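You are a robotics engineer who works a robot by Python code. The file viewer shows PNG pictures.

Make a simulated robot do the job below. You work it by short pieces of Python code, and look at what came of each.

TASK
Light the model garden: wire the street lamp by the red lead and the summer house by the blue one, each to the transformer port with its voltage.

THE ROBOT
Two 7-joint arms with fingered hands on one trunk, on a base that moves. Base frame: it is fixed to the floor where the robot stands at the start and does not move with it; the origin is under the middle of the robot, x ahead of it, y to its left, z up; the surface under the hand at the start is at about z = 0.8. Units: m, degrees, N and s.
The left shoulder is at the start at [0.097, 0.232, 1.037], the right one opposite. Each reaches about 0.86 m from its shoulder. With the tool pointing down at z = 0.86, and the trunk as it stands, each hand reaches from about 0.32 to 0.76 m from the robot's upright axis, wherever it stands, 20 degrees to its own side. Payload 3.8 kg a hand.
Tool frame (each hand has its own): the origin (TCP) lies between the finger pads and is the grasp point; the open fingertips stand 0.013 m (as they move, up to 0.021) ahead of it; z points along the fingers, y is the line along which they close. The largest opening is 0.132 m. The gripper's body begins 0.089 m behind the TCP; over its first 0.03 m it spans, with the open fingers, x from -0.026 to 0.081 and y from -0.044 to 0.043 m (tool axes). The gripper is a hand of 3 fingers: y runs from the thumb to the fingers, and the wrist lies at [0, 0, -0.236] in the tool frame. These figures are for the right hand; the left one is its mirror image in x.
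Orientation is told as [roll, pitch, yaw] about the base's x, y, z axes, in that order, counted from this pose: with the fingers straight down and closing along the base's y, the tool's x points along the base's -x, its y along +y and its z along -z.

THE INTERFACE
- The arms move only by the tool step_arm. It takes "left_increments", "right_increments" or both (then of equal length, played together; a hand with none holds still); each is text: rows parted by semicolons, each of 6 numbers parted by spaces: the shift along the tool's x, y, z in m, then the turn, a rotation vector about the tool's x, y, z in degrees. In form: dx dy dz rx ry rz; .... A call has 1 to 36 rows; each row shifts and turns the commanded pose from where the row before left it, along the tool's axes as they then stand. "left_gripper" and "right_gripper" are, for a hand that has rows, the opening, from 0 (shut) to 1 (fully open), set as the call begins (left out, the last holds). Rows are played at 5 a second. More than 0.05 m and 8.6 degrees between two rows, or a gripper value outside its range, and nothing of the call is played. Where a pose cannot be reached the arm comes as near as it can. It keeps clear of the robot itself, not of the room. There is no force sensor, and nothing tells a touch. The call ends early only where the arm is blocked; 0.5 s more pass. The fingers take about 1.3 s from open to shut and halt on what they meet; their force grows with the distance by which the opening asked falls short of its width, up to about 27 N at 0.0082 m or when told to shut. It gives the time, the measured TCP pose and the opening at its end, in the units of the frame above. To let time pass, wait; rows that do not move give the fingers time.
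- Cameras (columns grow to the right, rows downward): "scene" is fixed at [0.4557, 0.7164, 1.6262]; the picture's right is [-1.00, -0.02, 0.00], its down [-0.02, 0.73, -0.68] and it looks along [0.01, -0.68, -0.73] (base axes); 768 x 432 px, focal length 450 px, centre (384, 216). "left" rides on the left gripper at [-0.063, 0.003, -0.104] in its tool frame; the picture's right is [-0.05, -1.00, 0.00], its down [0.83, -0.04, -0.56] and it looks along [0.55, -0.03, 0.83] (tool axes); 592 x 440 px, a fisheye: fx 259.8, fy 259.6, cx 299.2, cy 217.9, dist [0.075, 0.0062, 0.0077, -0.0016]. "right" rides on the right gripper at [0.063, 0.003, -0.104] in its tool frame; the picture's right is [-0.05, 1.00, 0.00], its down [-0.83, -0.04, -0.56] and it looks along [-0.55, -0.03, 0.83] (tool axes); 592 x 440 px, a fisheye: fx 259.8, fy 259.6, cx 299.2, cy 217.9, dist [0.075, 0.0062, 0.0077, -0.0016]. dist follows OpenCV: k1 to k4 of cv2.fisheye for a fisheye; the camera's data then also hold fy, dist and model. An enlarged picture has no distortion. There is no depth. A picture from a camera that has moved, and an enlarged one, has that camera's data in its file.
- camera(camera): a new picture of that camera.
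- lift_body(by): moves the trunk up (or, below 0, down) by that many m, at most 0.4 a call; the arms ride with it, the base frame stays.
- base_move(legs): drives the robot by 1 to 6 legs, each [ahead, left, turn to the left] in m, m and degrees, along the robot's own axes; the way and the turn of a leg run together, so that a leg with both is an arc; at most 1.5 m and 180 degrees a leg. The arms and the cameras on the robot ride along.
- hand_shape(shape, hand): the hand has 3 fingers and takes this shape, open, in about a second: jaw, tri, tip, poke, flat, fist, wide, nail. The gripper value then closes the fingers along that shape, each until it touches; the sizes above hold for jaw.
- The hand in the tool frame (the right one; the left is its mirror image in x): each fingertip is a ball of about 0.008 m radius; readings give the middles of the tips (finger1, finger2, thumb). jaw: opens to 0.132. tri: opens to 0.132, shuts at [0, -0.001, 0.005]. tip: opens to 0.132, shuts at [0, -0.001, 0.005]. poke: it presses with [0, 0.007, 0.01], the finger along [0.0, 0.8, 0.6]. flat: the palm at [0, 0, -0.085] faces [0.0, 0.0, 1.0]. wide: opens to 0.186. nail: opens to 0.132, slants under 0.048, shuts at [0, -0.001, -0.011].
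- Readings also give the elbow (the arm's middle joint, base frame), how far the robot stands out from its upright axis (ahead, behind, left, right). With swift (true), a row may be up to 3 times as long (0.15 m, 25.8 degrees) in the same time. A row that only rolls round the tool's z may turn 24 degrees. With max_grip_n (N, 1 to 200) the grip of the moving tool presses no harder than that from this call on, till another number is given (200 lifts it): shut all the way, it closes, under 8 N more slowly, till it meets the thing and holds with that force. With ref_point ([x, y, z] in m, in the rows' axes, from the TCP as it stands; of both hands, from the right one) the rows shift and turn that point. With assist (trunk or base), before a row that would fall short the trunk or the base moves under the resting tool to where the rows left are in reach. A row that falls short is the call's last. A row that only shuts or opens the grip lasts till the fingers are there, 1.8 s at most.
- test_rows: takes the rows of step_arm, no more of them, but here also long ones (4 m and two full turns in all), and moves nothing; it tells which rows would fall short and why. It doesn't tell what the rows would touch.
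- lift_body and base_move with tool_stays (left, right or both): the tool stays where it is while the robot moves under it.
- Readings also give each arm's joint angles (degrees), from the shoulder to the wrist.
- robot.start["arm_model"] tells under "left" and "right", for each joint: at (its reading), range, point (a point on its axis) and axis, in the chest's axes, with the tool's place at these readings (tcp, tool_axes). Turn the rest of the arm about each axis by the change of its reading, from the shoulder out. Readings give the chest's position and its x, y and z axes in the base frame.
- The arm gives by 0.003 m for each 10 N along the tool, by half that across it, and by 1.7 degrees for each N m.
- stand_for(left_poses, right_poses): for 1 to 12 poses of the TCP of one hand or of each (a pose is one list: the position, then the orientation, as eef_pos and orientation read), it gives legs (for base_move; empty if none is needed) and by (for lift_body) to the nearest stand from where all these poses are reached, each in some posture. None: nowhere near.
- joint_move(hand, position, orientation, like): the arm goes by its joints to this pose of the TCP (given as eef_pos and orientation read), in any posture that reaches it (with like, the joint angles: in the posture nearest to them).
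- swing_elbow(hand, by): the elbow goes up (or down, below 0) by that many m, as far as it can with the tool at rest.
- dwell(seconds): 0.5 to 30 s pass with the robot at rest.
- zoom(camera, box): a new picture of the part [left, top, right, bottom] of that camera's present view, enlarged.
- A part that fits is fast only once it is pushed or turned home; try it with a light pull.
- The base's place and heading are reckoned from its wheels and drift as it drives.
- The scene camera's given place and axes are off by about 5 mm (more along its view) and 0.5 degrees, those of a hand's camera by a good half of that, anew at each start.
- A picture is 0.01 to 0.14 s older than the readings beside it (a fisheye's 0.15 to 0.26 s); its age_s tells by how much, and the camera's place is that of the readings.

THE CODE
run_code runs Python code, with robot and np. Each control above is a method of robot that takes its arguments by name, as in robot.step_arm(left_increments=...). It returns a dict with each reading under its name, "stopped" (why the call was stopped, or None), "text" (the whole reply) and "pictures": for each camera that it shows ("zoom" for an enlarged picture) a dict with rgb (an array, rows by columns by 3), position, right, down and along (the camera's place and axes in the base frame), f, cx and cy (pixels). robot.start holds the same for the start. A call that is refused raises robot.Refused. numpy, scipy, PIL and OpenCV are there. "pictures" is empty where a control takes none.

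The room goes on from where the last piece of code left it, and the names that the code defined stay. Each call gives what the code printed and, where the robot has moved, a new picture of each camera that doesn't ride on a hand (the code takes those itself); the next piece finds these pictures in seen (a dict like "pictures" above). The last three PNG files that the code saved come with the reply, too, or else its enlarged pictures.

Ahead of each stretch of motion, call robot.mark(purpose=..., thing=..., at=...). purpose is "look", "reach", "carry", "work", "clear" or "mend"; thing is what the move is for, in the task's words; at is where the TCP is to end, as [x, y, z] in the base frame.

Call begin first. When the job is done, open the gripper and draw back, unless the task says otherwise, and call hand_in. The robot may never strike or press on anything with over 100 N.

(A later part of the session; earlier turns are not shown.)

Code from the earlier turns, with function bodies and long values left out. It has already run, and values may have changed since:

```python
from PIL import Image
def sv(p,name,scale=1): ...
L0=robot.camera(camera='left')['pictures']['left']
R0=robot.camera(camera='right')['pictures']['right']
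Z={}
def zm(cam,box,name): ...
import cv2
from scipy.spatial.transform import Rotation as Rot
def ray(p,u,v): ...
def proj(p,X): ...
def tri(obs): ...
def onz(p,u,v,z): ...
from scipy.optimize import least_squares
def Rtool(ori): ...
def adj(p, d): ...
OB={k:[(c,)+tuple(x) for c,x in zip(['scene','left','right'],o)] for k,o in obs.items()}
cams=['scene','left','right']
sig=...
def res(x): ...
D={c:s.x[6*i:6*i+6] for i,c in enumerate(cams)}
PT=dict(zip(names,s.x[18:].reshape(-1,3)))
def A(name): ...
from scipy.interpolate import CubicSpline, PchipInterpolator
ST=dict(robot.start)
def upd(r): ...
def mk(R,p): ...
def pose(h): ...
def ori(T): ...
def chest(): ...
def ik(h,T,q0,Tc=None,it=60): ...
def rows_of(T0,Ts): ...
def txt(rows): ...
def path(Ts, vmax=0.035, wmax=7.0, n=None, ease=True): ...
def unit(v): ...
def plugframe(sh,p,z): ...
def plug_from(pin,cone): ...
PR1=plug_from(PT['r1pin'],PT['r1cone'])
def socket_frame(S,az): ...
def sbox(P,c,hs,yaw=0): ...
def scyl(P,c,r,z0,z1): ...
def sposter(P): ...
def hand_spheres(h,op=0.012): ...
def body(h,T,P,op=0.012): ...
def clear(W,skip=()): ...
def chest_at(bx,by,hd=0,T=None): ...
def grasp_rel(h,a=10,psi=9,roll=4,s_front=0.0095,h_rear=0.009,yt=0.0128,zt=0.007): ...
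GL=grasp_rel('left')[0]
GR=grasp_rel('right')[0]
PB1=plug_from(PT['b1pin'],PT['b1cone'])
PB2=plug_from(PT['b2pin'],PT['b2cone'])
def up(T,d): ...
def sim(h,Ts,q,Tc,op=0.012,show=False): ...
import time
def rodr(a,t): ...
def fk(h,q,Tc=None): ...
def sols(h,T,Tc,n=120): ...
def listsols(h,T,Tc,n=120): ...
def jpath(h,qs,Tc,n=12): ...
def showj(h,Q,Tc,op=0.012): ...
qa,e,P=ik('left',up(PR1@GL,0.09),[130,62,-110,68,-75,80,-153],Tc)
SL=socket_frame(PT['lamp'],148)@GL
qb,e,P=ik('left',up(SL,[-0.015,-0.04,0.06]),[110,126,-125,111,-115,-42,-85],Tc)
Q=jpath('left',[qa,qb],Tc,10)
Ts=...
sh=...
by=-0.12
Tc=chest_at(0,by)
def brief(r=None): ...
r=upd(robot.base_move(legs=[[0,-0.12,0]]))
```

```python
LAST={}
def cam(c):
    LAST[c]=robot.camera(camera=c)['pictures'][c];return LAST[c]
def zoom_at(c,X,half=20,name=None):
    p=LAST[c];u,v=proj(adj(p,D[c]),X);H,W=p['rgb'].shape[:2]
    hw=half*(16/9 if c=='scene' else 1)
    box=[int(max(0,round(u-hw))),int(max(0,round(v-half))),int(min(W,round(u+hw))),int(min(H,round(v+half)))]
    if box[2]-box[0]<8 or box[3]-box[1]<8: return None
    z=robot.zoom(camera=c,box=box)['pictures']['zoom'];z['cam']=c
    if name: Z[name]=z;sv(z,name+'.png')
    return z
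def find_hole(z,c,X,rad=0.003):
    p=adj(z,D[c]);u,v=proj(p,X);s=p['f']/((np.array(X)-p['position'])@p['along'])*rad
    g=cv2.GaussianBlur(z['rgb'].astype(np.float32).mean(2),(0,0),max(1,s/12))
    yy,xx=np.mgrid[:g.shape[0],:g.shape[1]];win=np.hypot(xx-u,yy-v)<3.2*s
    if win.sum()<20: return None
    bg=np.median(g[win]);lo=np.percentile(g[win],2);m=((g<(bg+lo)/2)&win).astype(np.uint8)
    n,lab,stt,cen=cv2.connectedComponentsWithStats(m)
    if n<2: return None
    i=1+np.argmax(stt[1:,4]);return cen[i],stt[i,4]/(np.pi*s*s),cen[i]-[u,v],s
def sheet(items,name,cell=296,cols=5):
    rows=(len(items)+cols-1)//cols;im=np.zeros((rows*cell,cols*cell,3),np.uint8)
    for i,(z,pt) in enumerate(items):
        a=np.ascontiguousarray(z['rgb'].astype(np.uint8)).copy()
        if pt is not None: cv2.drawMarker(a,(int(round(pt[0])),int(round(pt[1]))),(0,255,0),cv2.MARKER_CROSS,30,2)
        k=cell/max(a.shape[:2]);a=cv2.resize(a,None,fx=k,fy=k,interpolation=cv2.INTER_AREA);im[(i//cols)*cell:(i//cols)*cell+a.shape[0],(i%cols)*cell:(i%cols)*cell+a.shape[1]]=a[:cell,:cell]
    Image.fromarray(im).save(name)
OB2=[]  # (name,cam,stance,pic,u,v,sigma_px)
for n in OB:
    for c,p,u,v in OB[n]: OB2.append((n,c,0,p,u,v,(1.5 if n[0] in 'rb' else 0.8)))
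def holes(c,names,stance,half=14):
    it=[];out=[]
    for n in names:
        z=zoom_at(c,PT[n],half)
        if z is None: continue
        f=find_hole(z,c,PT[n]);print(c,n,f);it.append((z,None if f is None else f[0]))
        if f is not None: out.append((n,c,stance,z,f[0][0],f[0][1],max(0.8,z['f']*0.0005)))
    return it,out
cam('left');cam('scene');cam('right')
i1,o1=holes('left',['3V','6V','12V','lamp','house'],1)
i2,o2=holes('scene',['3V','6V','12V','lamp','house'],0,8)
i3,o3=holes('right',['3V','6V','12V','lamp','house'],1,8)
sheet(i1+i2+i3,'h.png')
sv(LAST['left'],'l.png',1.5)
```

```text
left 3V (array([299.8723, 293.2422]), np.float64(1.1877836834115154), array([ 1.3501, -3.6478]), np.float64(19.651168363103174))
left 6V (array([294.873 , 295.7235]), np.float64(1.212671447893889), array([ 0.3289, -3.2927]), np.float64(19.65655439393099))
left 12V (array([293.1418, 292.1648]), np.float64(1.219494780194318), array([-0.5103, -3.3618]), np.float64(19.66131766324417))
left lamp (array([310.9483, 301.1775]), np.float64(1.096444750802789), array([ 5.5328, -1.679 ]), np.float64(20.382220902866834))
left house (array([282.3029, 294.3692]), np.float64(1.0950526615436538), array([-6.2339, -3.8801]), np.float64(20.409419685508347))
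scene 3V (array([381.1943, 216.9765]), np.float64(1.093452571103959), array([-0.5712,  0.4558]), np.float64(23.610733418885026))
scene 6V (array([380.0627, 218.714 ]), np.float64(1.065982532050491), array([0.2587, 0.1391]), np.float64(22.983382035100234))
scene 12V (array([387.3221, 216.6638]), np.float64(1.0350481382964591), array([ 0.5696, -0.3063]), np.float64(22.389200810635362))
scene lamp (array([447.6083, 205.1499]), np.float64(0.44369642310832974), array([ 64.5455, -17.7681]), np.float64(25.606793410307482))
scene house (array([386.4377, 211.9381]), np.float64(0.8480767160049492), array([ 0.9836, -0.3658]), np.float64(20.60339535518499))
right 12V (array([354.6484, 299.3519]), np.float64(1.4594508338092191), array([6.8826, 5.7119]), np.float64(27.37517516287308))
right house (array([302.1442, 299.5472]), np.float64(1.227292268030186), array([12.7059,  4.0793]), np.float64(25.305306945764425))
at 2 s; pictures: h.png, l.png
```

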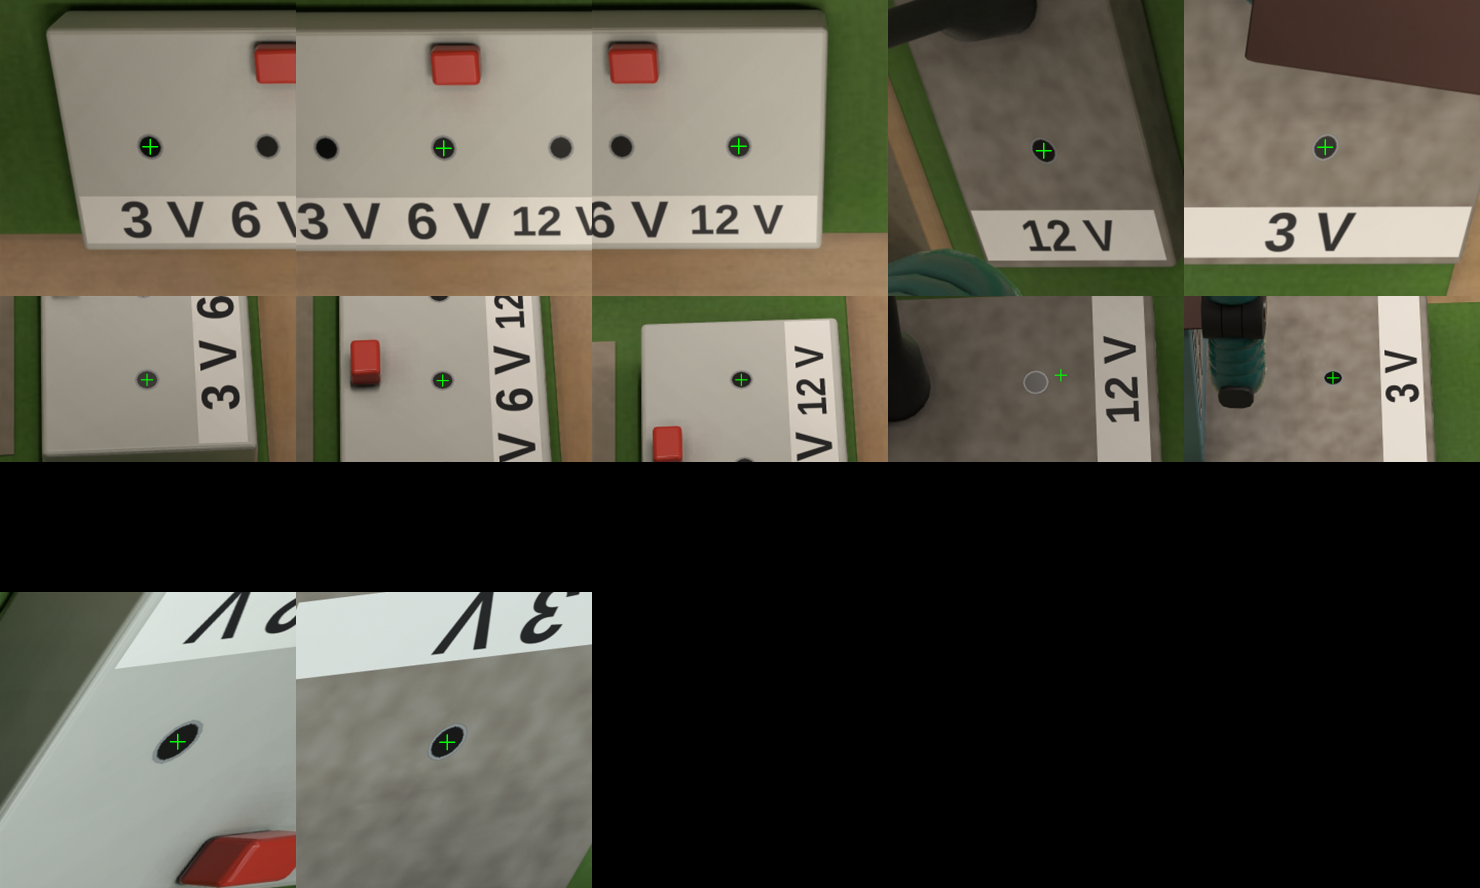

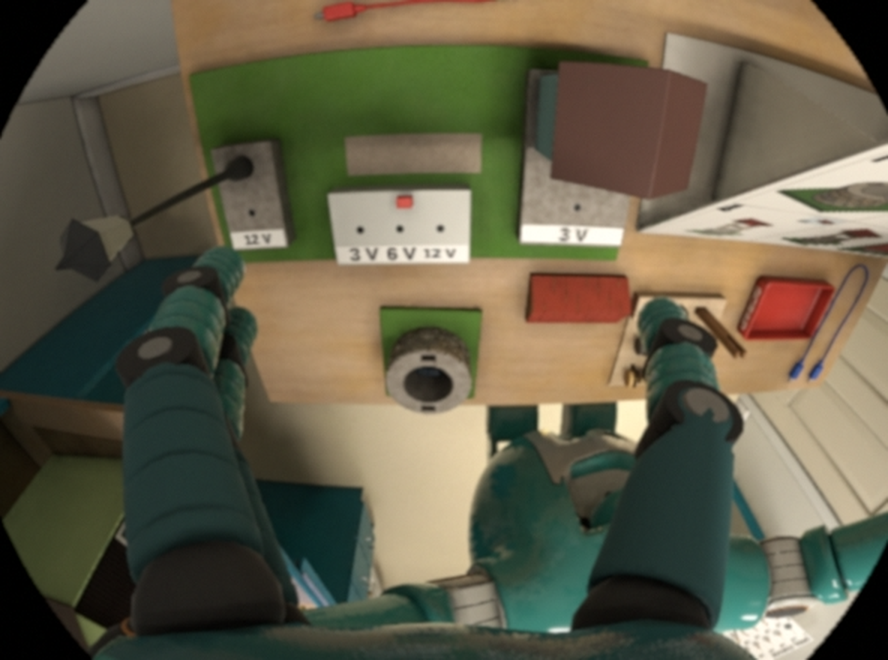

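```python
OB2+=o1+[o for o in o2 if o[0]!='lamp']+o3
CMD={'left':pose('left'),'right':pose('right')}
def check(h,Ts,op=0.012,show=False):
    q,P,e,w=sim(h,Ts,np.array(ST[h+'_joint angles']),chest(),op,show);print(h,'n',len(Ts),'sim',q.round(),e,P[3],w)
def test(L=None,R=None):
    kw={}
    if L is not None: kw['left_increments']=txt(rows_of(CMD['left'],L))
    if R is not None: kw['right_increments']=txt(rows_of(CMD['right'],R))
    t=robot.test_rows(**kw)['text'].split('\n');print([x for x in t if 'fingertips' not in x]);return 'every row is in reach' in t[0]
def go(L=None,R=None,gl=None,gr=None,**kw):
    if L is not None: kw['left_increments']=txt(rows_of(CMD['left'],L))
    if R is not None: kw['right_increments']=txt(rows_of(CMD['right'],R))
    if gl is not None: kw['left_gripper']=gl
    if gr is not None: kw['right_gripper']=gr
    r=upd(robot.step_arm(**kw))
    if r['stopped']: print('STOPPED',r['stopped'],r['text'])
    for h,Ts in(('left',L),('right',R)):
        if Ts is None: continue
        CMD[h]=Ts[-1] if not r['stopped'] else pose(h)
        T=pose(h);print(h,'t',ST['time_s'],'pos',ST[h+'_eef_pos'],'err mm',((T[:3,3]-Ts[-1][:3,3])*1000).round(1),'deg',Rot.from_matrix(T[:3,:3]@Ts[-1][:3,:3].T).as_rotvec(degrees=True).round(2),'w',ST[h+'_width'],'tips',ST[h+'_fingertips'],'q',ST[h+'_joint angles'],'elbow',ST[h+'_elbow'],'chest',ST['chest position'])
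    return r
T1=up(PR1@GL,0.08)
Ts=path([CMD['left'],T1])
check('left',Ts,0.08)
if test(Ts):
    robot.mark(purpose='reach',thing='red lead',at=list((PR1@GL)[:3,3]))
    r=go(Ts,gl=0.19)
    sv(cam('left'),'l.png',1.5)
    z=zoom_at('left',PR1[:3,3]-PR1[:3,0]*0.013,50,'l_r1a')
```

```text
left n 17 sim [ 122.   66.  -78.   63.  -92.   97. -157.] 0.0 [0.361  0.289  1.0937] {'fing': ('house', 0.055), 'hand': ('house', 0.061), 'arm': ('lantern', 0.058)}
['every row is in reach']
left t 5.5 pos [0.6562, 0.2342, 0.9011] err mm [-1.6 -0.7  0.5] deg [-0.1   0.12  0.26] w 0.0257 tips [[-0.0114, 0.0214, 0.0051], [0.0129, 0.0208, 0.0047], [-0.0004, -0.022, 0.0039]] q [127.2, 67.0, -88.1, 63.8, -86.6, 93.6, -156.6] elbow [0.3579, 0.2865, 1.1115] chest [0.0514, -0.1221, 1.024]
at 6 s; pictures: scene, l.png, l_r1a.png
```

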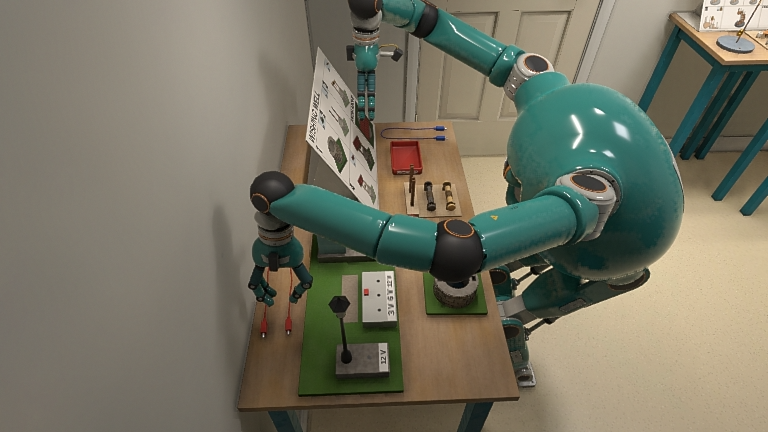

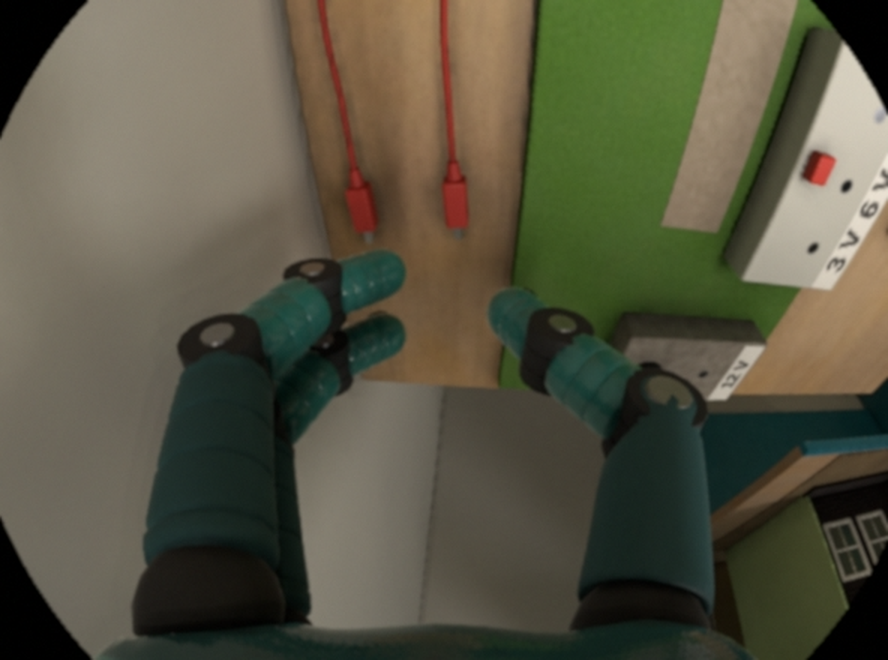

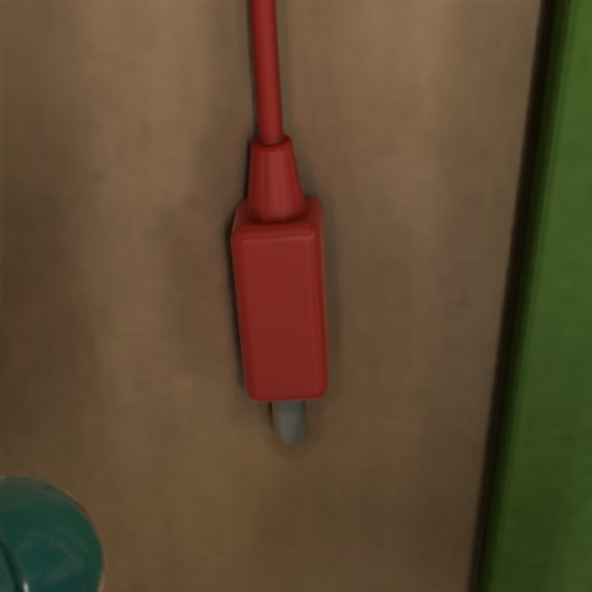

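```python
def in_tool(h,p,u,v,axis,val):
    T=pose(h);o,d=ray(p,u,v);o=T[:3,:3].T@(o-T[:3,3]);d=T[:3,:3].T@d;return o+d*(val-o[axis])/d[axis]
La=adj(LAST['left'],D['left'])
print('dip',in_tool('left',La,313/1.5,270/1.5,0,-0.0205),'pip',in_tool('left',La,218/1.5,333/1.5,0,-0.022))
print('thumb dip',in_tool('left',La,563/1.5,323/1.5,0,-0.009),'pip',in_tool('left',La,668/1.5,390/1.5,0,-0.010))
i1,o1=holes('left',['3V','6V','lamp'],1,10)
sheet(i1,'h.png')
z=zoom_at('left',pose('left')[:3,3],75,'l_tips')
T=pose('left');im=np.ascontiguousarray(z['rgb']).copy();pa=adj(z,D['left'])
def draw_ball(im,pa,X,r=0.008,col=(255,255,0)):
    d=unit(X-pa['position']);e1=unit(np.cross(d,[0.3,0.5,0.8]));e2=np.cross(d,e1)
    for t in np.linspace(0,2*np.pi,40):
        u,v=proj(pa,X+r*(np.cos(t)*e1+np.sin(t)*e2));cv2.circle(im,(int(round(u*8)),int(round(v*8))),8,col,-1,cv2.LINE_AA,3)
for f in ST['left_fingertips']: draw_ball(im,pa,T[:3,:3]@f+T[:3,3])
Image.fromarray(im).resize((1184,1184),Image.LANCZOS).save('tips.png')
cam('scene');z=zoom_at('scene',T[:3,3]+[0,0,-0.02],45,'s_tips');im=np.ascontiguousarray(z['rgb']).copy();pa=adj(z,D['scene'])
for f in ST['left_fingertips']: draw_ball(im,pa,T[:3,:3]@f+T[:3,3])
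Image.fromarray(im).resize((1536,864),Image.LANCZOS).save('stips.png')
import os
for f in('l_tips.png','s_tips.png'): os.remove(f)
```

```text
dip [-0.0205  0.0368 -0.0134] pip [-0.022   0.0473 -0.0456]
thumb dip [-0.009  -0.0311 -0.0154] pip [-0.01   -0.0502 -0.0434]
left 3V (array([235.9925, 286.5111]), np.float64(1.2098781681396344), array([-51.8871, -16.874 ]), np.float64(43.48385771806522))
left 6V (array([230.0219, 288.4986]), np.float64(1.4312243740388217), array([-61.9057, -11.3526]), np.float64(52.01483898168101))
left lamp (array([253.4867, 268.4134]), np.float64(0.7288987102364354), array([-33.0665, -21.4696]), np.float64(29.486763246448977))
at 6 s; pictures: h.png, tips.png, stips.png
```

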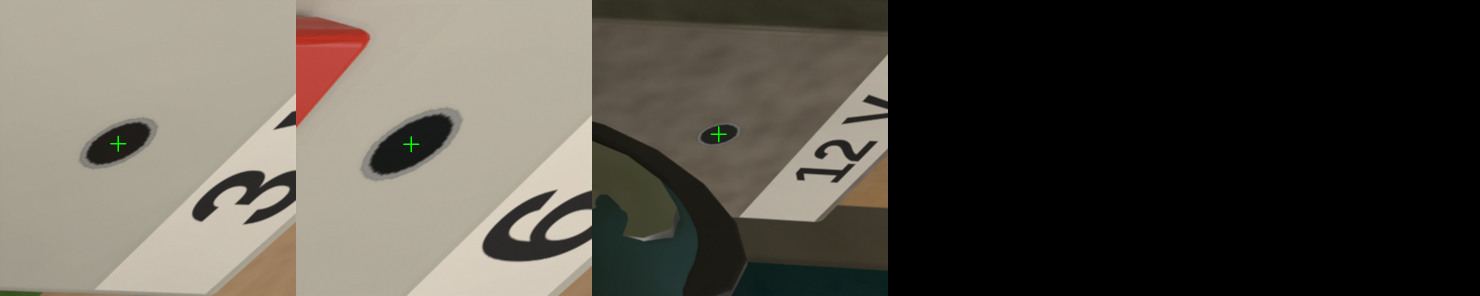

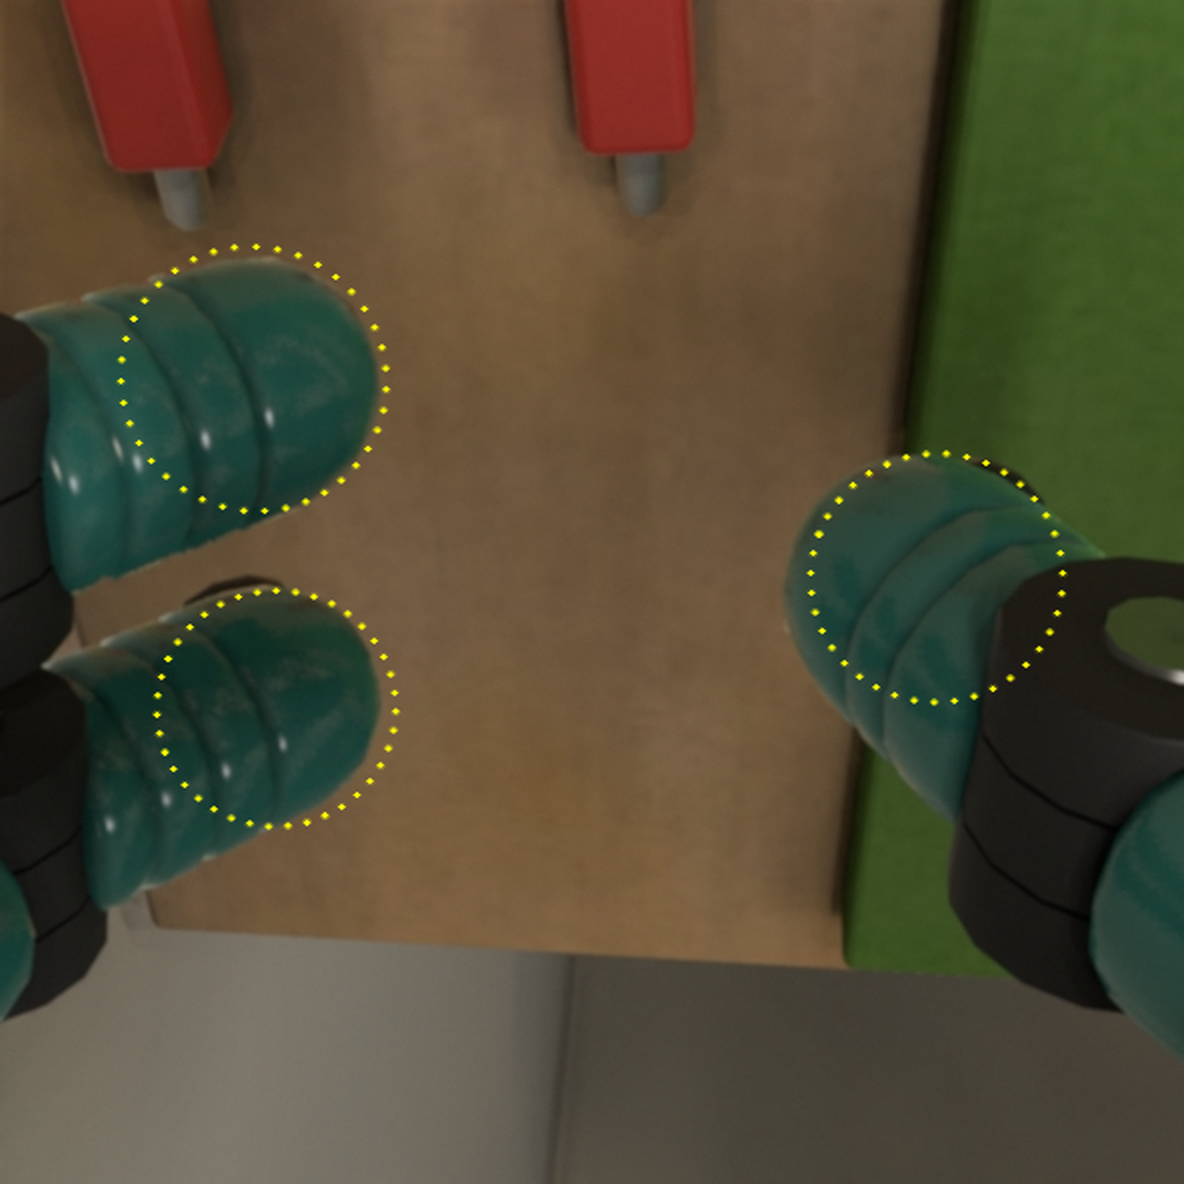

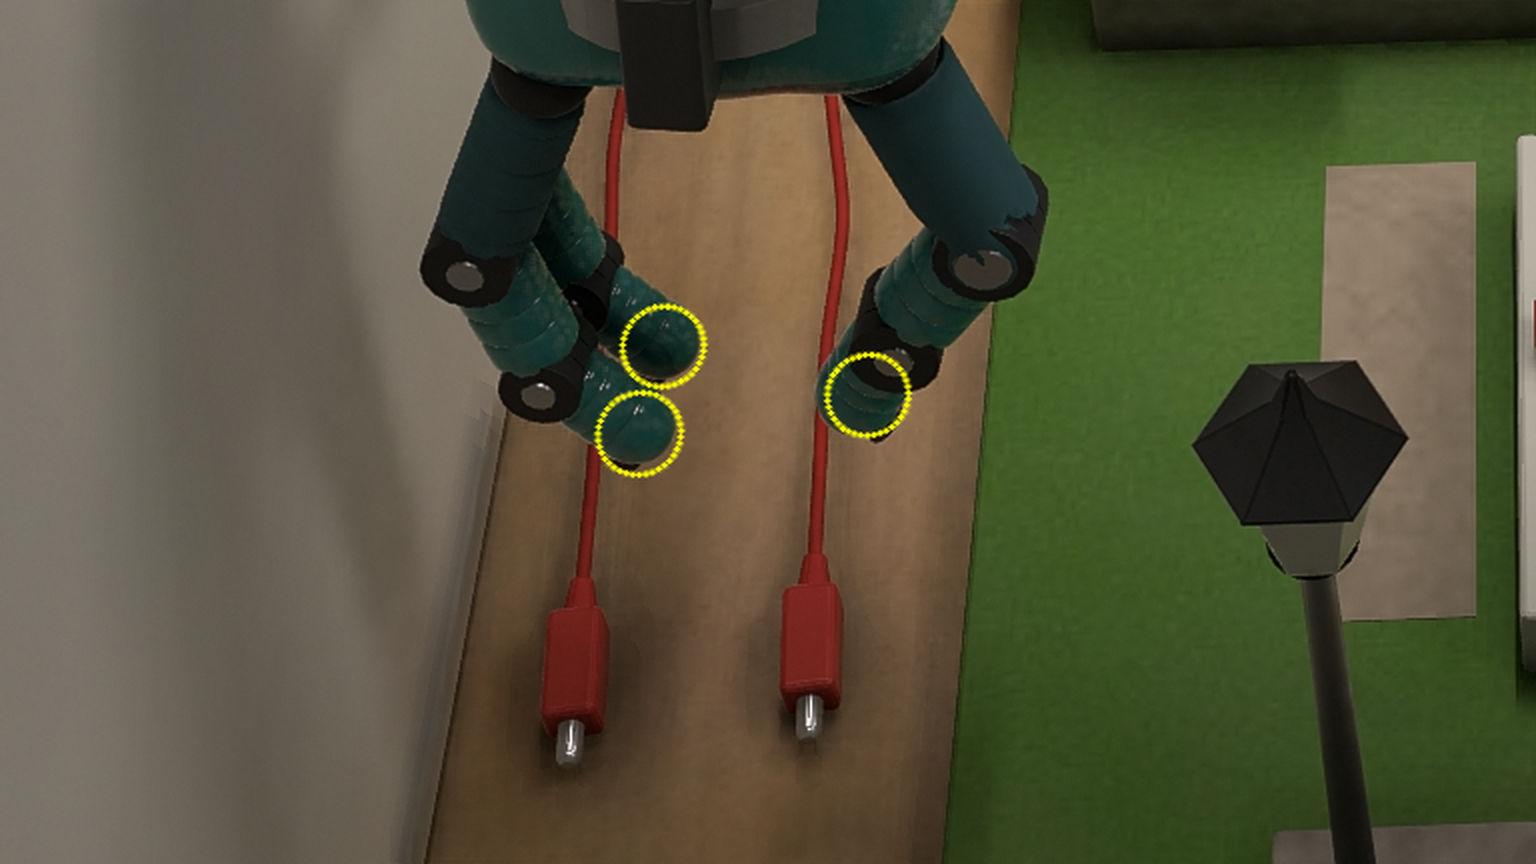

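```python
OB2+=[o[:6]+(o[3]['f']*0.0007,) for o in o1]
T=pose('left');tipsW=[T[:3,:3]@f+T[:3,3] for f in ST['left_fingertips']]
KN=[] # known tool-frame points: (cam,pic,Xworld_by_readings,u,v,sigma,stance,stopkey)
zt_=Z['l_tips'];zs_=Z['s_tips'];key1=tuple(np.round(zt_['position'],4))
for X,uv in zip(tipsW,[(251,385),(264,705),(921,587)]): KN.append(('left',zt_,X,uv[0]/2,uv[1]/2,4.0,1,key1))
for X,uv in zip(tipsW,[(662,343),(637,430),(860,394)]): KN.append(('scene',zs_,X,uv[0]/2,uv[1]/2,2.0,1,key1))
OB2+=[('r1pin','left',1,Z['l_r1a'],289.5,429,2.5),('r1cone','left',1,Z['l_r1a'],271.5,146,2.5),('r2pin','left',1,zt_,184/2,207/2,2.5)]
def move_pic(p,M):
    q=dict(p);q['position']=M[:3,:3]@p['position']+M[:3,3]
    for k in('right','down','along'): q[k]=M[:3,:3]@p[k]
    return q
def stanceM(s): return mk(rodr([0,0,1],s[2]),[s[0],s[1],0])
def stopM(d,c): 
    R=Rot.from_rotvec(d[3:]).as_matrix();return mk(R,c-R@c+d[:3])
def bundle():
    global D,PT,STN,STOP
    names=sorted({o[0] for o in OB2});ns=max(o[2] for o in OB2)+1
    keys=sorted({tuple(np.round(o[3]['position'],4)) for o in OB2 if o[1]!='scene'}|{k[7] for k in KN})
    def un(x):
        Dd={c:x[6*i:6*i+6] for i,c in enumerate(cams)};i=18
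        Sn=np.r_[np.zeros(3),x[i:i+3*(ns-1)]].reshape(-1,3);i+=3*(ns-1)
        Sp=dict(zip(keys,x[i:i+6*len(keys)].reshape(-1,6)));i+=6*len(keys)
        return Dd,Sn,Sp,dict(zip(names,x[i:].reshape(-1,3)))
    def res(x):
        Dd,Sn,Sp,X=un(x);r=[];Ms={k:stopM(Sp[k],np.array(k)) for k in keys};Mn=[stanceM(s) for s in Sn]
        for n,c,sn,p,u,v,sg in OB2:
            q=adj(p,Dd[c])
            if c!='scene': q=move_pic(q,Mn[sn]@Ms[tuple(np.round(p['position'],4))])
            r+=list((proj(q,X[n])-[u,v])/sg)
        for c,p,Xw,u,v,sg,sn,k in KN:
            if c=='scene': Xw=(Mn[sn]@Ms[k]@np.r_[Xw,1])[:3]
            r+=list((proj(adj(p,Dd[c]),Xw)-[u,v])/sg)
        for c in cams: r+=list(Dd[c]/sig[c])
        for a,b in zip(Sn[1:],Sn[:-1]): r+=list((a-b)/[0.004,0.004,0.005])
        for k in keys: r+=list(Sp[k]/([0.0005]*3+[np.radians(0.12)]*3))
        zs=np.array([X[n][2] for n in names if n[:2] in('r1','r2','b1','b2')]);r+=list((zs-zs.mean())/0.0003)
        zs=np.array([X[n][2] for n in['3V','6V','12V','lamp','house']]);r+=list((zs-zs.mean())/0.0001)
        return np.array(r)
    x0=np.r_[np.concatenate([D[c] for c in cams]),np.zeros(3*(ns-1)+6*len(keys)),np.concatenate([PT[n] for n in names])]
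    s=least_squares(res,x0,x_scale=0.001,loss='soft_l1',f_scale=2,max_nfev=15)
    D,STN,STOP,PT=un(s.x);sd=un(np.sqrt(np.diag(np.linalg.inv(s.jac.T@s.jac))))[3]
    print('cost',s.cost,'max',np.abs(s.fun).max(),'stance',STN)
    for c in cams: print(c,D[c][:3],np.degrees(D[c][3:]))
    for k in keys: print(k,STOP[k][:3]*1000,np.degrees(STOP[k][3:]))
    for n in names: print(n,PT[n],sd[n])
t0=time.time();bundle();print(time.time()-t0)
```

```text
cost 28.049571699591016 max 2.0596466152299846 stance [[ 0.      0.      0.    ]
 [ 0.0003 -0.0012  0.0009]]
scene [ 0.0028 -0.0012 -0.0041] [0.8239 0.1138 0.1527]
left [ 0.0019 -0.0022 -0.0006] [-0.2805  0.0078 -0.137 ]
right [-0.0008 -0.0009 -0.0006] [ 0.1812 -0.0616  0.0655]
(np.float64(0.4485), np.float64(-0.2702), np.float64(1.1263)) [-0.1003 -0.2221 -0.0697] [-0.0127  0.0511  0.0152]
(np.float64(0.4486), np.float64(-0.1511), np.float64(1.1263)) [0.0402 0.1757 0.0526] [ 0.0112 -0.0107 -0.0359]
(np.float64(0.5907), np.float64(0.2703), np.float64(1.1699)) [-0.0041 -0.1561 -0.9006] [ 0.0731 -0.0456  0.0202]
(np.float64(0.5911), np.float64(0.1499), np.float64(1.1689)) [0.0961 0.0462 0.4109] [ 0.056   0.0082 -0.1052]
(np.float64(0.6538), np.float64(0.1527), np.float64(0.9924)) [0.0092 0.1545 0.2901] [0.127  0.1075 0.1143]
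12V [0.4757 0.1487 0.8389] [0.0009 0.0008 0.0008]
3V [0.4714 0.2206 0.8389] [0.0008 0.0007 0.0008]
6V [0.4735 0.1847 0.8389] [0.0008 0.0007 0.0008]
b1cone [ 0.3217 -0.408   0.8082] [0.0022 0.0029 0.0009]
b1pin [ 0.2803 -0.4072  0.8082] [0.0023 0.0029 0.0009]
b2cone [ 0.3203 -0.4586  0.8082] [0.0023 0.0031 0.0009]
b2pin [ 0.2792 -0.458   0.8082] [0.0024 0.0031 0.0009]
button [0.4999 0.1799 0.8453] [0.0009 0.0008 0.0011]
house [0.5048 0.0292 0.839 ] [0.001  0.001  0.0008]
lamp [0.4875 0.3238 0.8389] [0.0008 0.0007 0.0008]
lamptop [0.5304 0.3266 1.0435] [0.0007 0.0006 0.0008]
r1cone [0.6612 0.2196 0.8083] [0.0009 0.0008 0.0009]
r1pin [0.6554 0.2607 0.8082] [0.0009 0.0008 0.0009]
r2cone [0.7104 0.2261 0.8083] [0.001  0.0009 0.0009]
r2pin [0.7051 0.2675 0.8081] [0.001  0.0009 0.0009]
wellslot [0.3465 0.1552 0.8609] [0.0011 0.001  0.0011]
6.978366851806641
at 6 s; pictures: none, as the robot has not moved
```

```python
TZ=0.8022
def grasp_rel(h,a=10,psi=9,roll=4,s_front=0.0095,h_rear=0.0084,yt=0.0128,zt=0.005):
    sx=1 if h=='left' else -1
    E=lambda ax,d:Rot.from_euler(ax,d,degrees=True).as_matrix()
    R=E('x',-sx*roll)@E('z',sx*psi)@E('y',a)@(np.eye(3) if sx>0 else np.diag([-1.,-1,1]))
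    F=R@[0.012*sx,yt-0.0005,zt];B=R@[-0.012*sx,yt-0.0005,zt];Th=R@[0,-yt-0.0015,zt-0.001]
    t=np.array([-s_front-F[0],-(F[1]+Th[1])/2+sx*-0.0005,(0.006-h_rear)-B[2]])
    return mk(R,t),(F+t,Th+t,B+t)
GL,tp=grasp_rel('left');print(tp);GR=grasp_rel('right')[0]
def plug_from(pin,cone):
    p=unit(np.r_[(pin-cone)[:2],0]);m=(pin+cone)/2;return plugframe(m+p*(0.035-0.0207),p,[0,0,-1])
PR1=plug_from(PT['r1pin'],PT['r1cone']);PR2=plug_from(PT['r2pin'],PT['r2cone'])
def hand_spheres(h,op=0.012):
    sx=-1 if h=='left' else 1;S=[];yt=op/2+0.008
    for x,sg in((0.012,1),(-0.012,1),(0,-1)):
        pts=np.array([[yt,0.005],[yt+(0.017 if sg>0 else 0.011),-0.014],[max(0.046,yt+0.027),-0.045],[0.031,-0.09]])
        for i in range(3):
            for t in np.linspace(0,1,4): 
                y,z=pts[i]*(1-t)+pts[i+1]*t;S.append([x,sg*y,z,0.008+0.0012*(i+t)])
    for y in(-0.018,0,0.018):
        for z in(-0.105,-0.13): S.append([0,y,z,0.029])
    for z in np.linspace(-0.15,-0.236,5): S.append([0,0,z,0.037])
    S+=[[sx*0.063,0.003,-0.112,0.022],[sx*0.045,0,-0.125,0.015],[-sx*0.03,0,-0.11,0.012],[-sx*0.03,0,-0.13,0.012]]
    return np.array(S)
MS=stanceM(STN[1])
CMD['left']=MS@stopM(STOP[key1],np.array(key1))@pose('left')
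def plug_pts():
    c=[];r=0.0015
    E=[((0,1,1),(-1,1,1)),((0,-1,1),(-1,-1,1)),((0,1,-1),(-1,1,-1)),((0,-1,-1),(-1,-1,-1))]
    return np.array([[x,y,z] for x in(0,-0.026) for y in(-0.006,0.006) for z in(-0.006,0.006)])
def draw_plug(z,c,Tp,im=None,M=None,col=(0,255,0)):
    pa=adj(z,D[c])
    if M is not None and c!='scene': pa=move_pic(pa,M)
    im=np.ascontiguousarray(z['rgb']).copy() if im is None else im
    W=lambda X:tuple(int(round(v*8)) for v in proj(pa,Tp[:3,:3]@X+Tp[:3,3]))
    C=plug_pts()
    for i in range(8):
        for j in range(i):
            if np.count_nonzero(C[i]-C[j])==1: cv2.line(im,W(C[i]),W(C[j]),col,1,cv2.LINE_AA,3)
    draw_ball(im,pa,Tp[:3,:3]@[0.00625,0,0]+Tp[:3,3],0.00275,col)
    cv2.line(im,W(np.array([0.009,0,0])),W(np.array([-0.035,0,0])),col,1,cv2.LINE_AA,3)
    return im
Tg=PR1@GL
Ts=path([CMD['left'],Tg],vmax=0.02);check('left',Ts,0.026)
r=go(Ts)
cam('left');z=zoom_at('left',pose('left')[:3,3],75,'l_g')
im=draw_plug(z,'left',PR1,M=CMD['left']@np.linalg.inv(pose('left')));Image.fromarray(im).resize((1184,1184),Image.LANCZOS).save('l_g.png')
cam('scene');z=zoom_at('scene',pose('left')[:3,3],22,'s_g')
```

```text
(array([-0.0095,  0.0135, -0.0068]), array([-0.0172, -0.0145, -0.0038]), array([-0.0328,  0.0101, -0.0024]))
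left n 7 sim [ 119.   67.  -90.   67.  -88.   84. -154.] 0.0 [0.3621 0.2941 1.0762] {'fing': ('lantern', 0.099), 'hand': ('house', 0.053), 'arm': ('lantern', 0.025)}
left t 7.2 pos [0.6592, 0.235, 0.817] err mm [0.9 0.7 0.1] deg [-0.1  -0.08 -0.2 ] w 0.0257 tips [[-0.0114, 0.0214, 0.0051], [0.0129, 0.0208, 0.0047], [-0.0004, -0.022, 0.0039]] q [118.8, 66.5, -88.6, 66.9, -88.8, 84.6, -154.2] elbow [0.3639, 0.296, 1.0757] chest [0.0512, -0.1221, 1.0241]
at 7 s; pictures: scene, l_g.png, s_g.png
```

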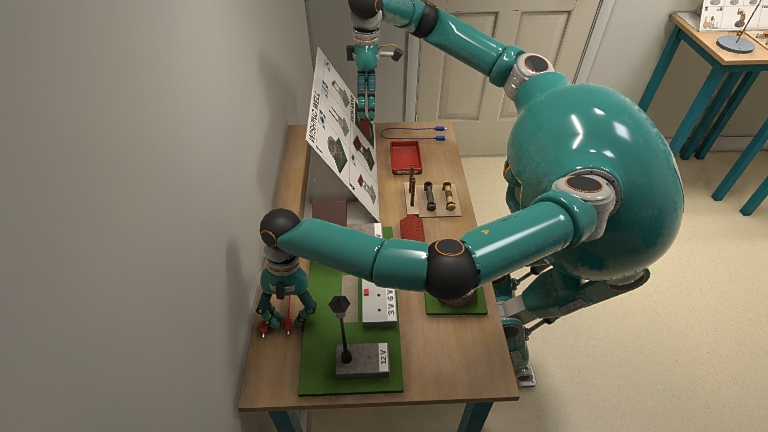

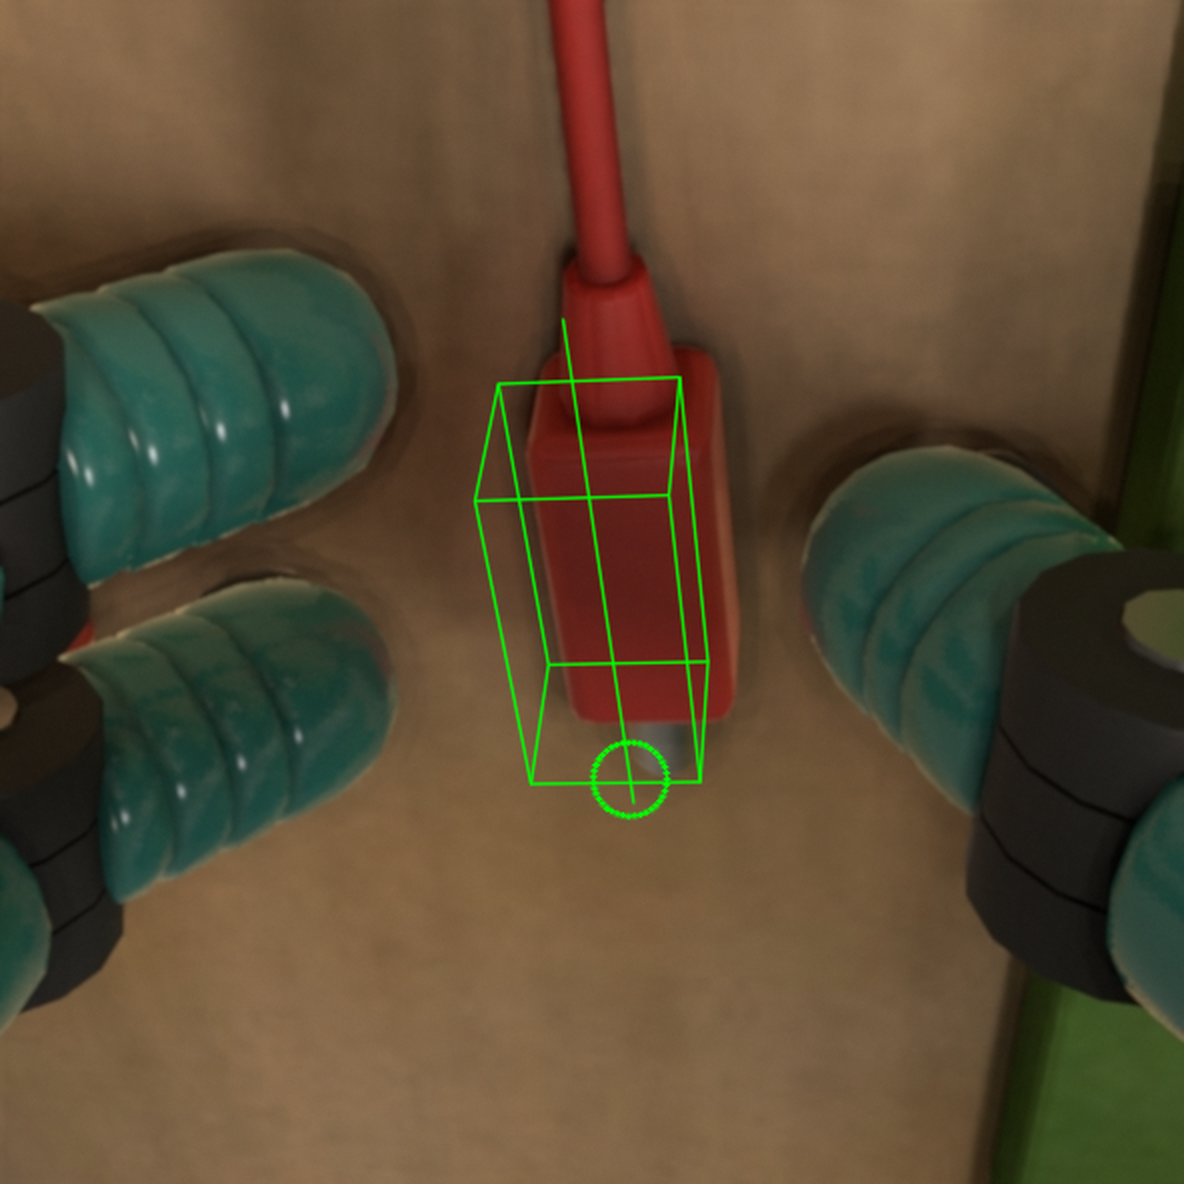

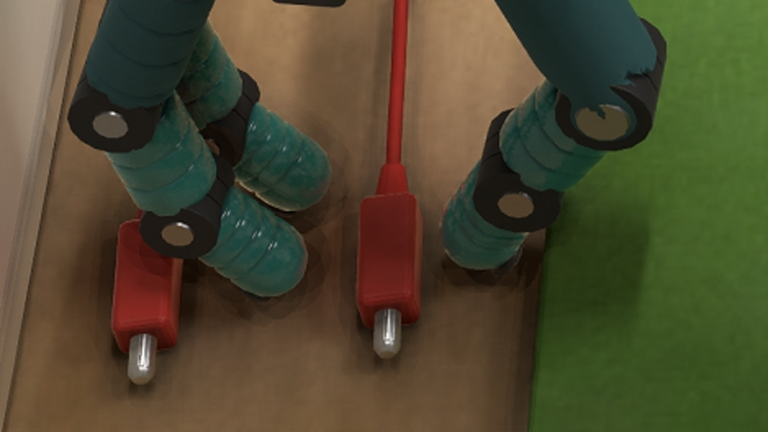

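```python
def rel_fit(h,obs_h,obs_s,tips_s,Tp0,free_plug=False,zh=None,zs=None):
    # solves tool offset (3 transl + small rot) with the plug fixed in the world
    T=pose(h);tips=ST[h+'_fingertips']
    def res(x):
        M=stopM(x[:6],T[:3,3]);Tp=stopM(x[6:],Tp0[:3,3])@Tp0;r=[]
        ph=move_pic(adj(zh,D[h]),M);ps=adj(zs,D['scene'])
        for X,u,v in obs_h: r+=list((proj(ph,Tp[:3,:3]@X+Tp[:3,3])-[u,v])/2.0)
        for X,u,v in obs_s: r+=list((proj(ps,Tp[:3,:3]@X+Tp[:3,3])-[u,v])/2.0)
        for i,u,v in tips_s: r+=list((proj(ps,(M@T@np.r_[tips[i],1])[:3])-[u,v])/3.0)
        r+=list(x[:3]/0.003)+list(x[3:6]/np.radians(0.3))+list(x[6:9]/0.001)+list(x[9:11]/np.radians(0.2))+[x[11]/np.radians(1)]
        return np.array(r)
    s=least_squares(res,np.zeros(12),x_scale=0.001)
    print('res',s.fun.round(1));print('tool off',s.x[:3]*1000,'plug off',s.x[6:9]*1000,np.degrees(s.x[9:]))
    return stopM(s.x[:6],T[:3,3])@T,stopM(s.x[6:],Tp0[:3,3])@Tp0
PIN=np.array([0.00625,0,0]);CONE=np.array([-0.035,0,0])
Tt,Tp=rel_fit('left',[(PIN,661/2,741/2),(CONE,606/2,272/2)],[(PIN,387,346),(CONE,394,170)],[(0,294,176),(1,271,259),(2,482,230)],PR1,zh=Z['l_g'],zs=Z['s_g'])
rel=np.linalg.inv(Tp)@Tt
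print('rel',rel[:3,3]*1000,'want',GL[:3,3]*1000,[ (rel@np.r_[f,1])[:3]*1000 for f in ST['left_fingertips']])
im=draw_plug(Z['l_g'],'left',Tp,M=Tt@np.linalg.inv(pose('left')));pa=adj(Z['l_g'],D['left']);T=pose('left')
for f in ST['left_fingertips']: draw_ball(im,pa,T[:3,:3]@f+T[:3,3])
Image.fromarray(im).resize((1184,1184),Image.LANCZOS).save('a.png')
im=draw_plug(Z['s_g'],'scene',Tp)
for f in ST['left_fingertips']: draw_ball(im,adj(Z['s_g'],D['scene']),Tt[:3,:3]@f+Tt[:3,3])
Image.fromarray(im).resize((1536,864),Image.LANCZOS).save('b.png')
print({k:v for k,v in Z['l_g'].items() if k!='rgb'})
print(np.linalg.inv(pose('left'))@np.r_[Z['l_g']['position'],1], pose('left')[:3,:3].T@Z['l_g']['along'],pose('left')[:3,:3].T@Z['l_g']['right'])
```

```text
res [-0.6 -0.3 -0.7  0.5  0.9 -0.8  0.9  0.5 -1.9 -0.3 -1.9  1.6  0.7 -1.1  0.2  0.2  0.8  0.  -0.3 -0.5 -0.5  0.1 -0.6  0.1  0.  -0.6]
tool off [0.4952 0.5828 2.3383] plug off [-0.4721  0.0505 -0.5943] [ 0.0112  0.0015 -0.6455]
rel [-19.1089   1.4303 -11.6947] want [-20.1056  -0.7952  -8.6628] [array([-32.5786,  21.4765,  -6.1589]), array([ -8.8921,  24.1499, -10.9349]), array([-15.5112, -19.9325,  -6.212 ])]
{'position': array([0.655 , 0.1543, 0.9072]), 'right': array([-0.9964, -0.0285, -0.08  ]), 'down': array([-0.0761,  0.7179,  0.692 ]), 'along': array([ 0.0377,  0.6956, -0.7175]), 'f': 977.2, 'cx': 304.8, 'cy': 324.3, 'age_s': 0.211, 'cam': 'left'}
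[-0.0629  0.0039 -0.1034  1.    ] [ 0.5535 -0.028   0.8324] [-0.0512 -0.9987  0.0005]
at 7 s; pictures: a.png, b.png
```

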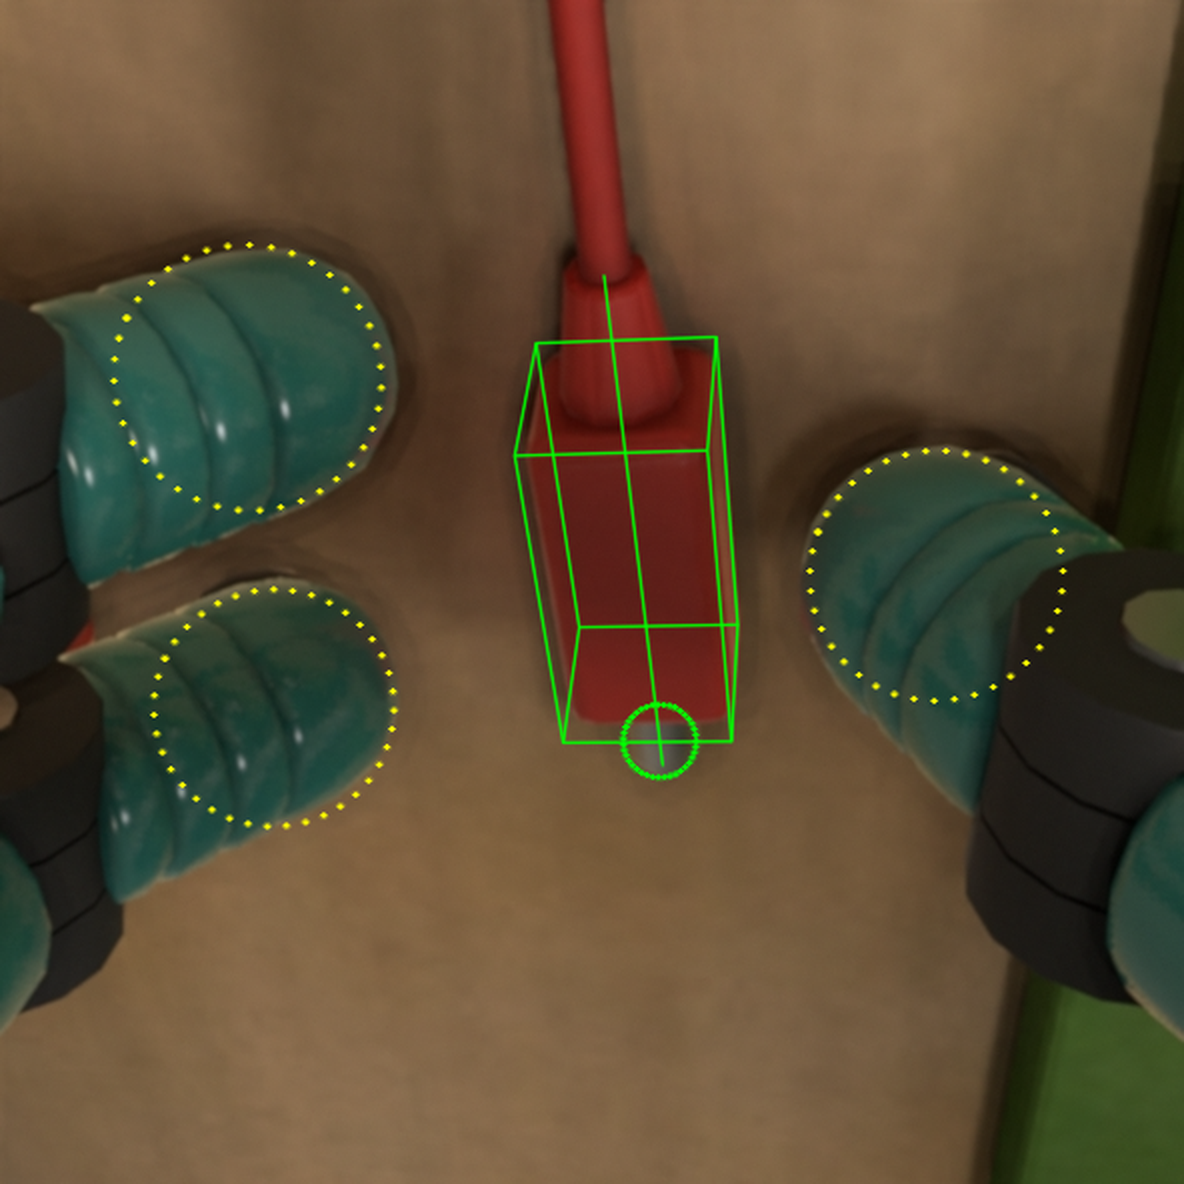

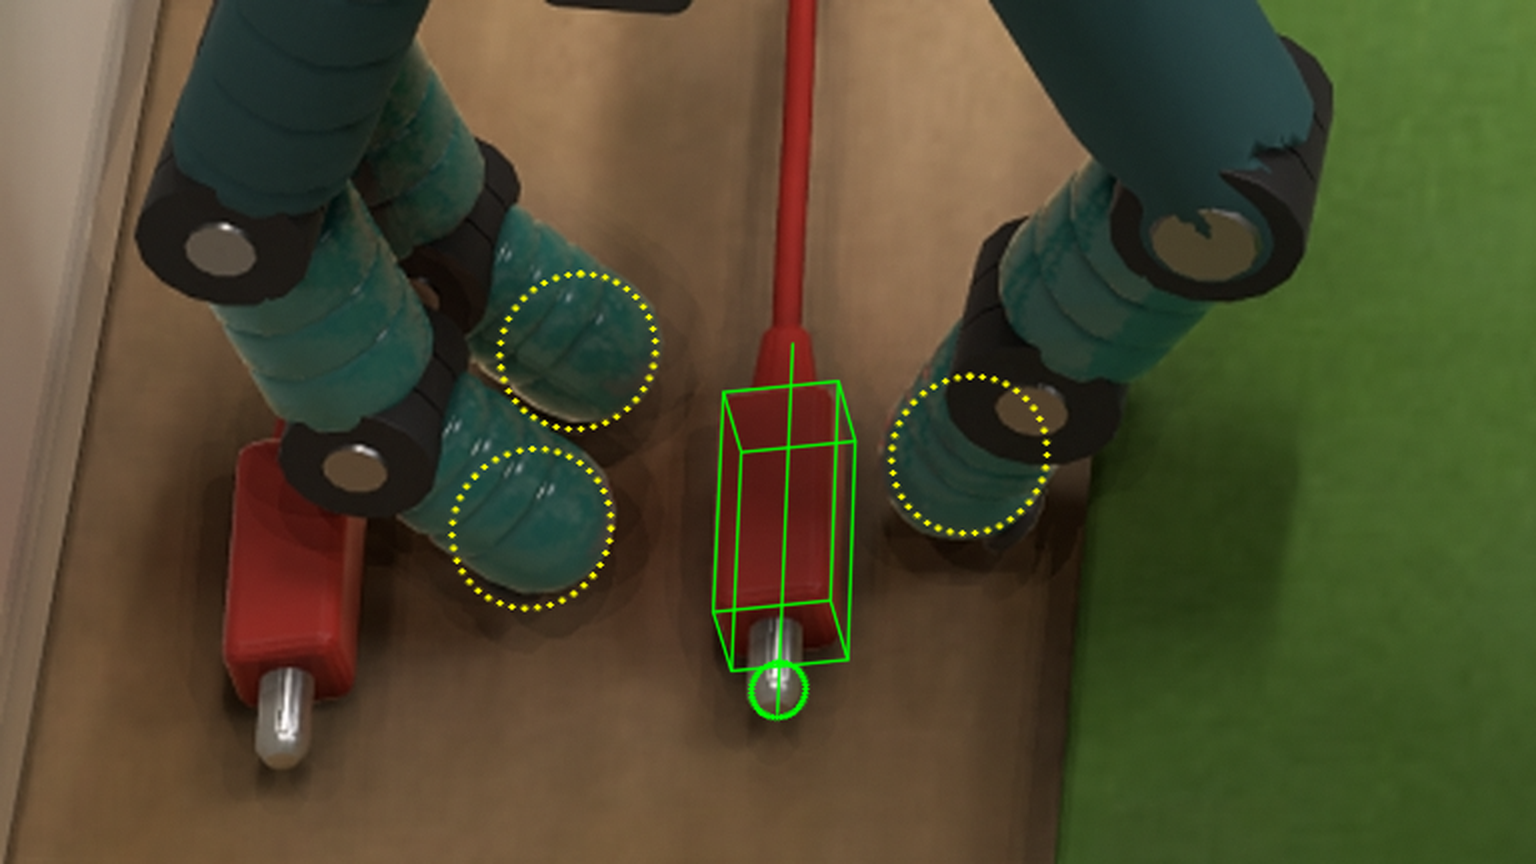

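```python
r=robot.camera(camera='left');print([k for k in r]);print(r['text'])
p=r['pictures']['left'];print(p['position'],p['along'])
T=pose('left')
for nm,pp,TT in[('start',L0,mk(Rtool(robot.start['left_orientation']),robot.start['left_eef_pos']))]:
    print(nm,np.linalg.inv(TT)@np.r_[pp['position'],1],TT[:3,:3].T@pp['along'],TT[:3,:3].T@pp['right'])
TT=mk(Rtool(robot.start['right_orientation']),robot.start['right_eef_pos']);print(np.linalg.inv(TT)@np.r_[R0['position'],1],TT[:3,:3].T@R0['along'],TT[:3,:3].T@R0['right'])
print(robot.test_rows(left_increments='0 0 0 0 0 0')['text'])
```

```text
['stopped', 'text', 'taken', 'pictures']
taken
[0.655  0.1543 0.9072] [ 0.0377  0.6956 -0.7175]
start [-0.0641  0.0026 -0.1051  1.    ] [ 0.5551 -0.0323  0.8312] [-0.055  -0.9985 -0.002 ]
[ 0.0625  0.0018 -0.1046  1.    ] [-0.5539 -0.0281  0.8322] [-0.0515  0.9986 -0.0004]
every row is in reach
left fingertips at the last pose, as now bent (base frame): [[0.681, 0.223, 0.811], [0.682, 0.246, 0.815], [0.638, 0.236, 0.811]]
at 7 s; pictures: scene
```

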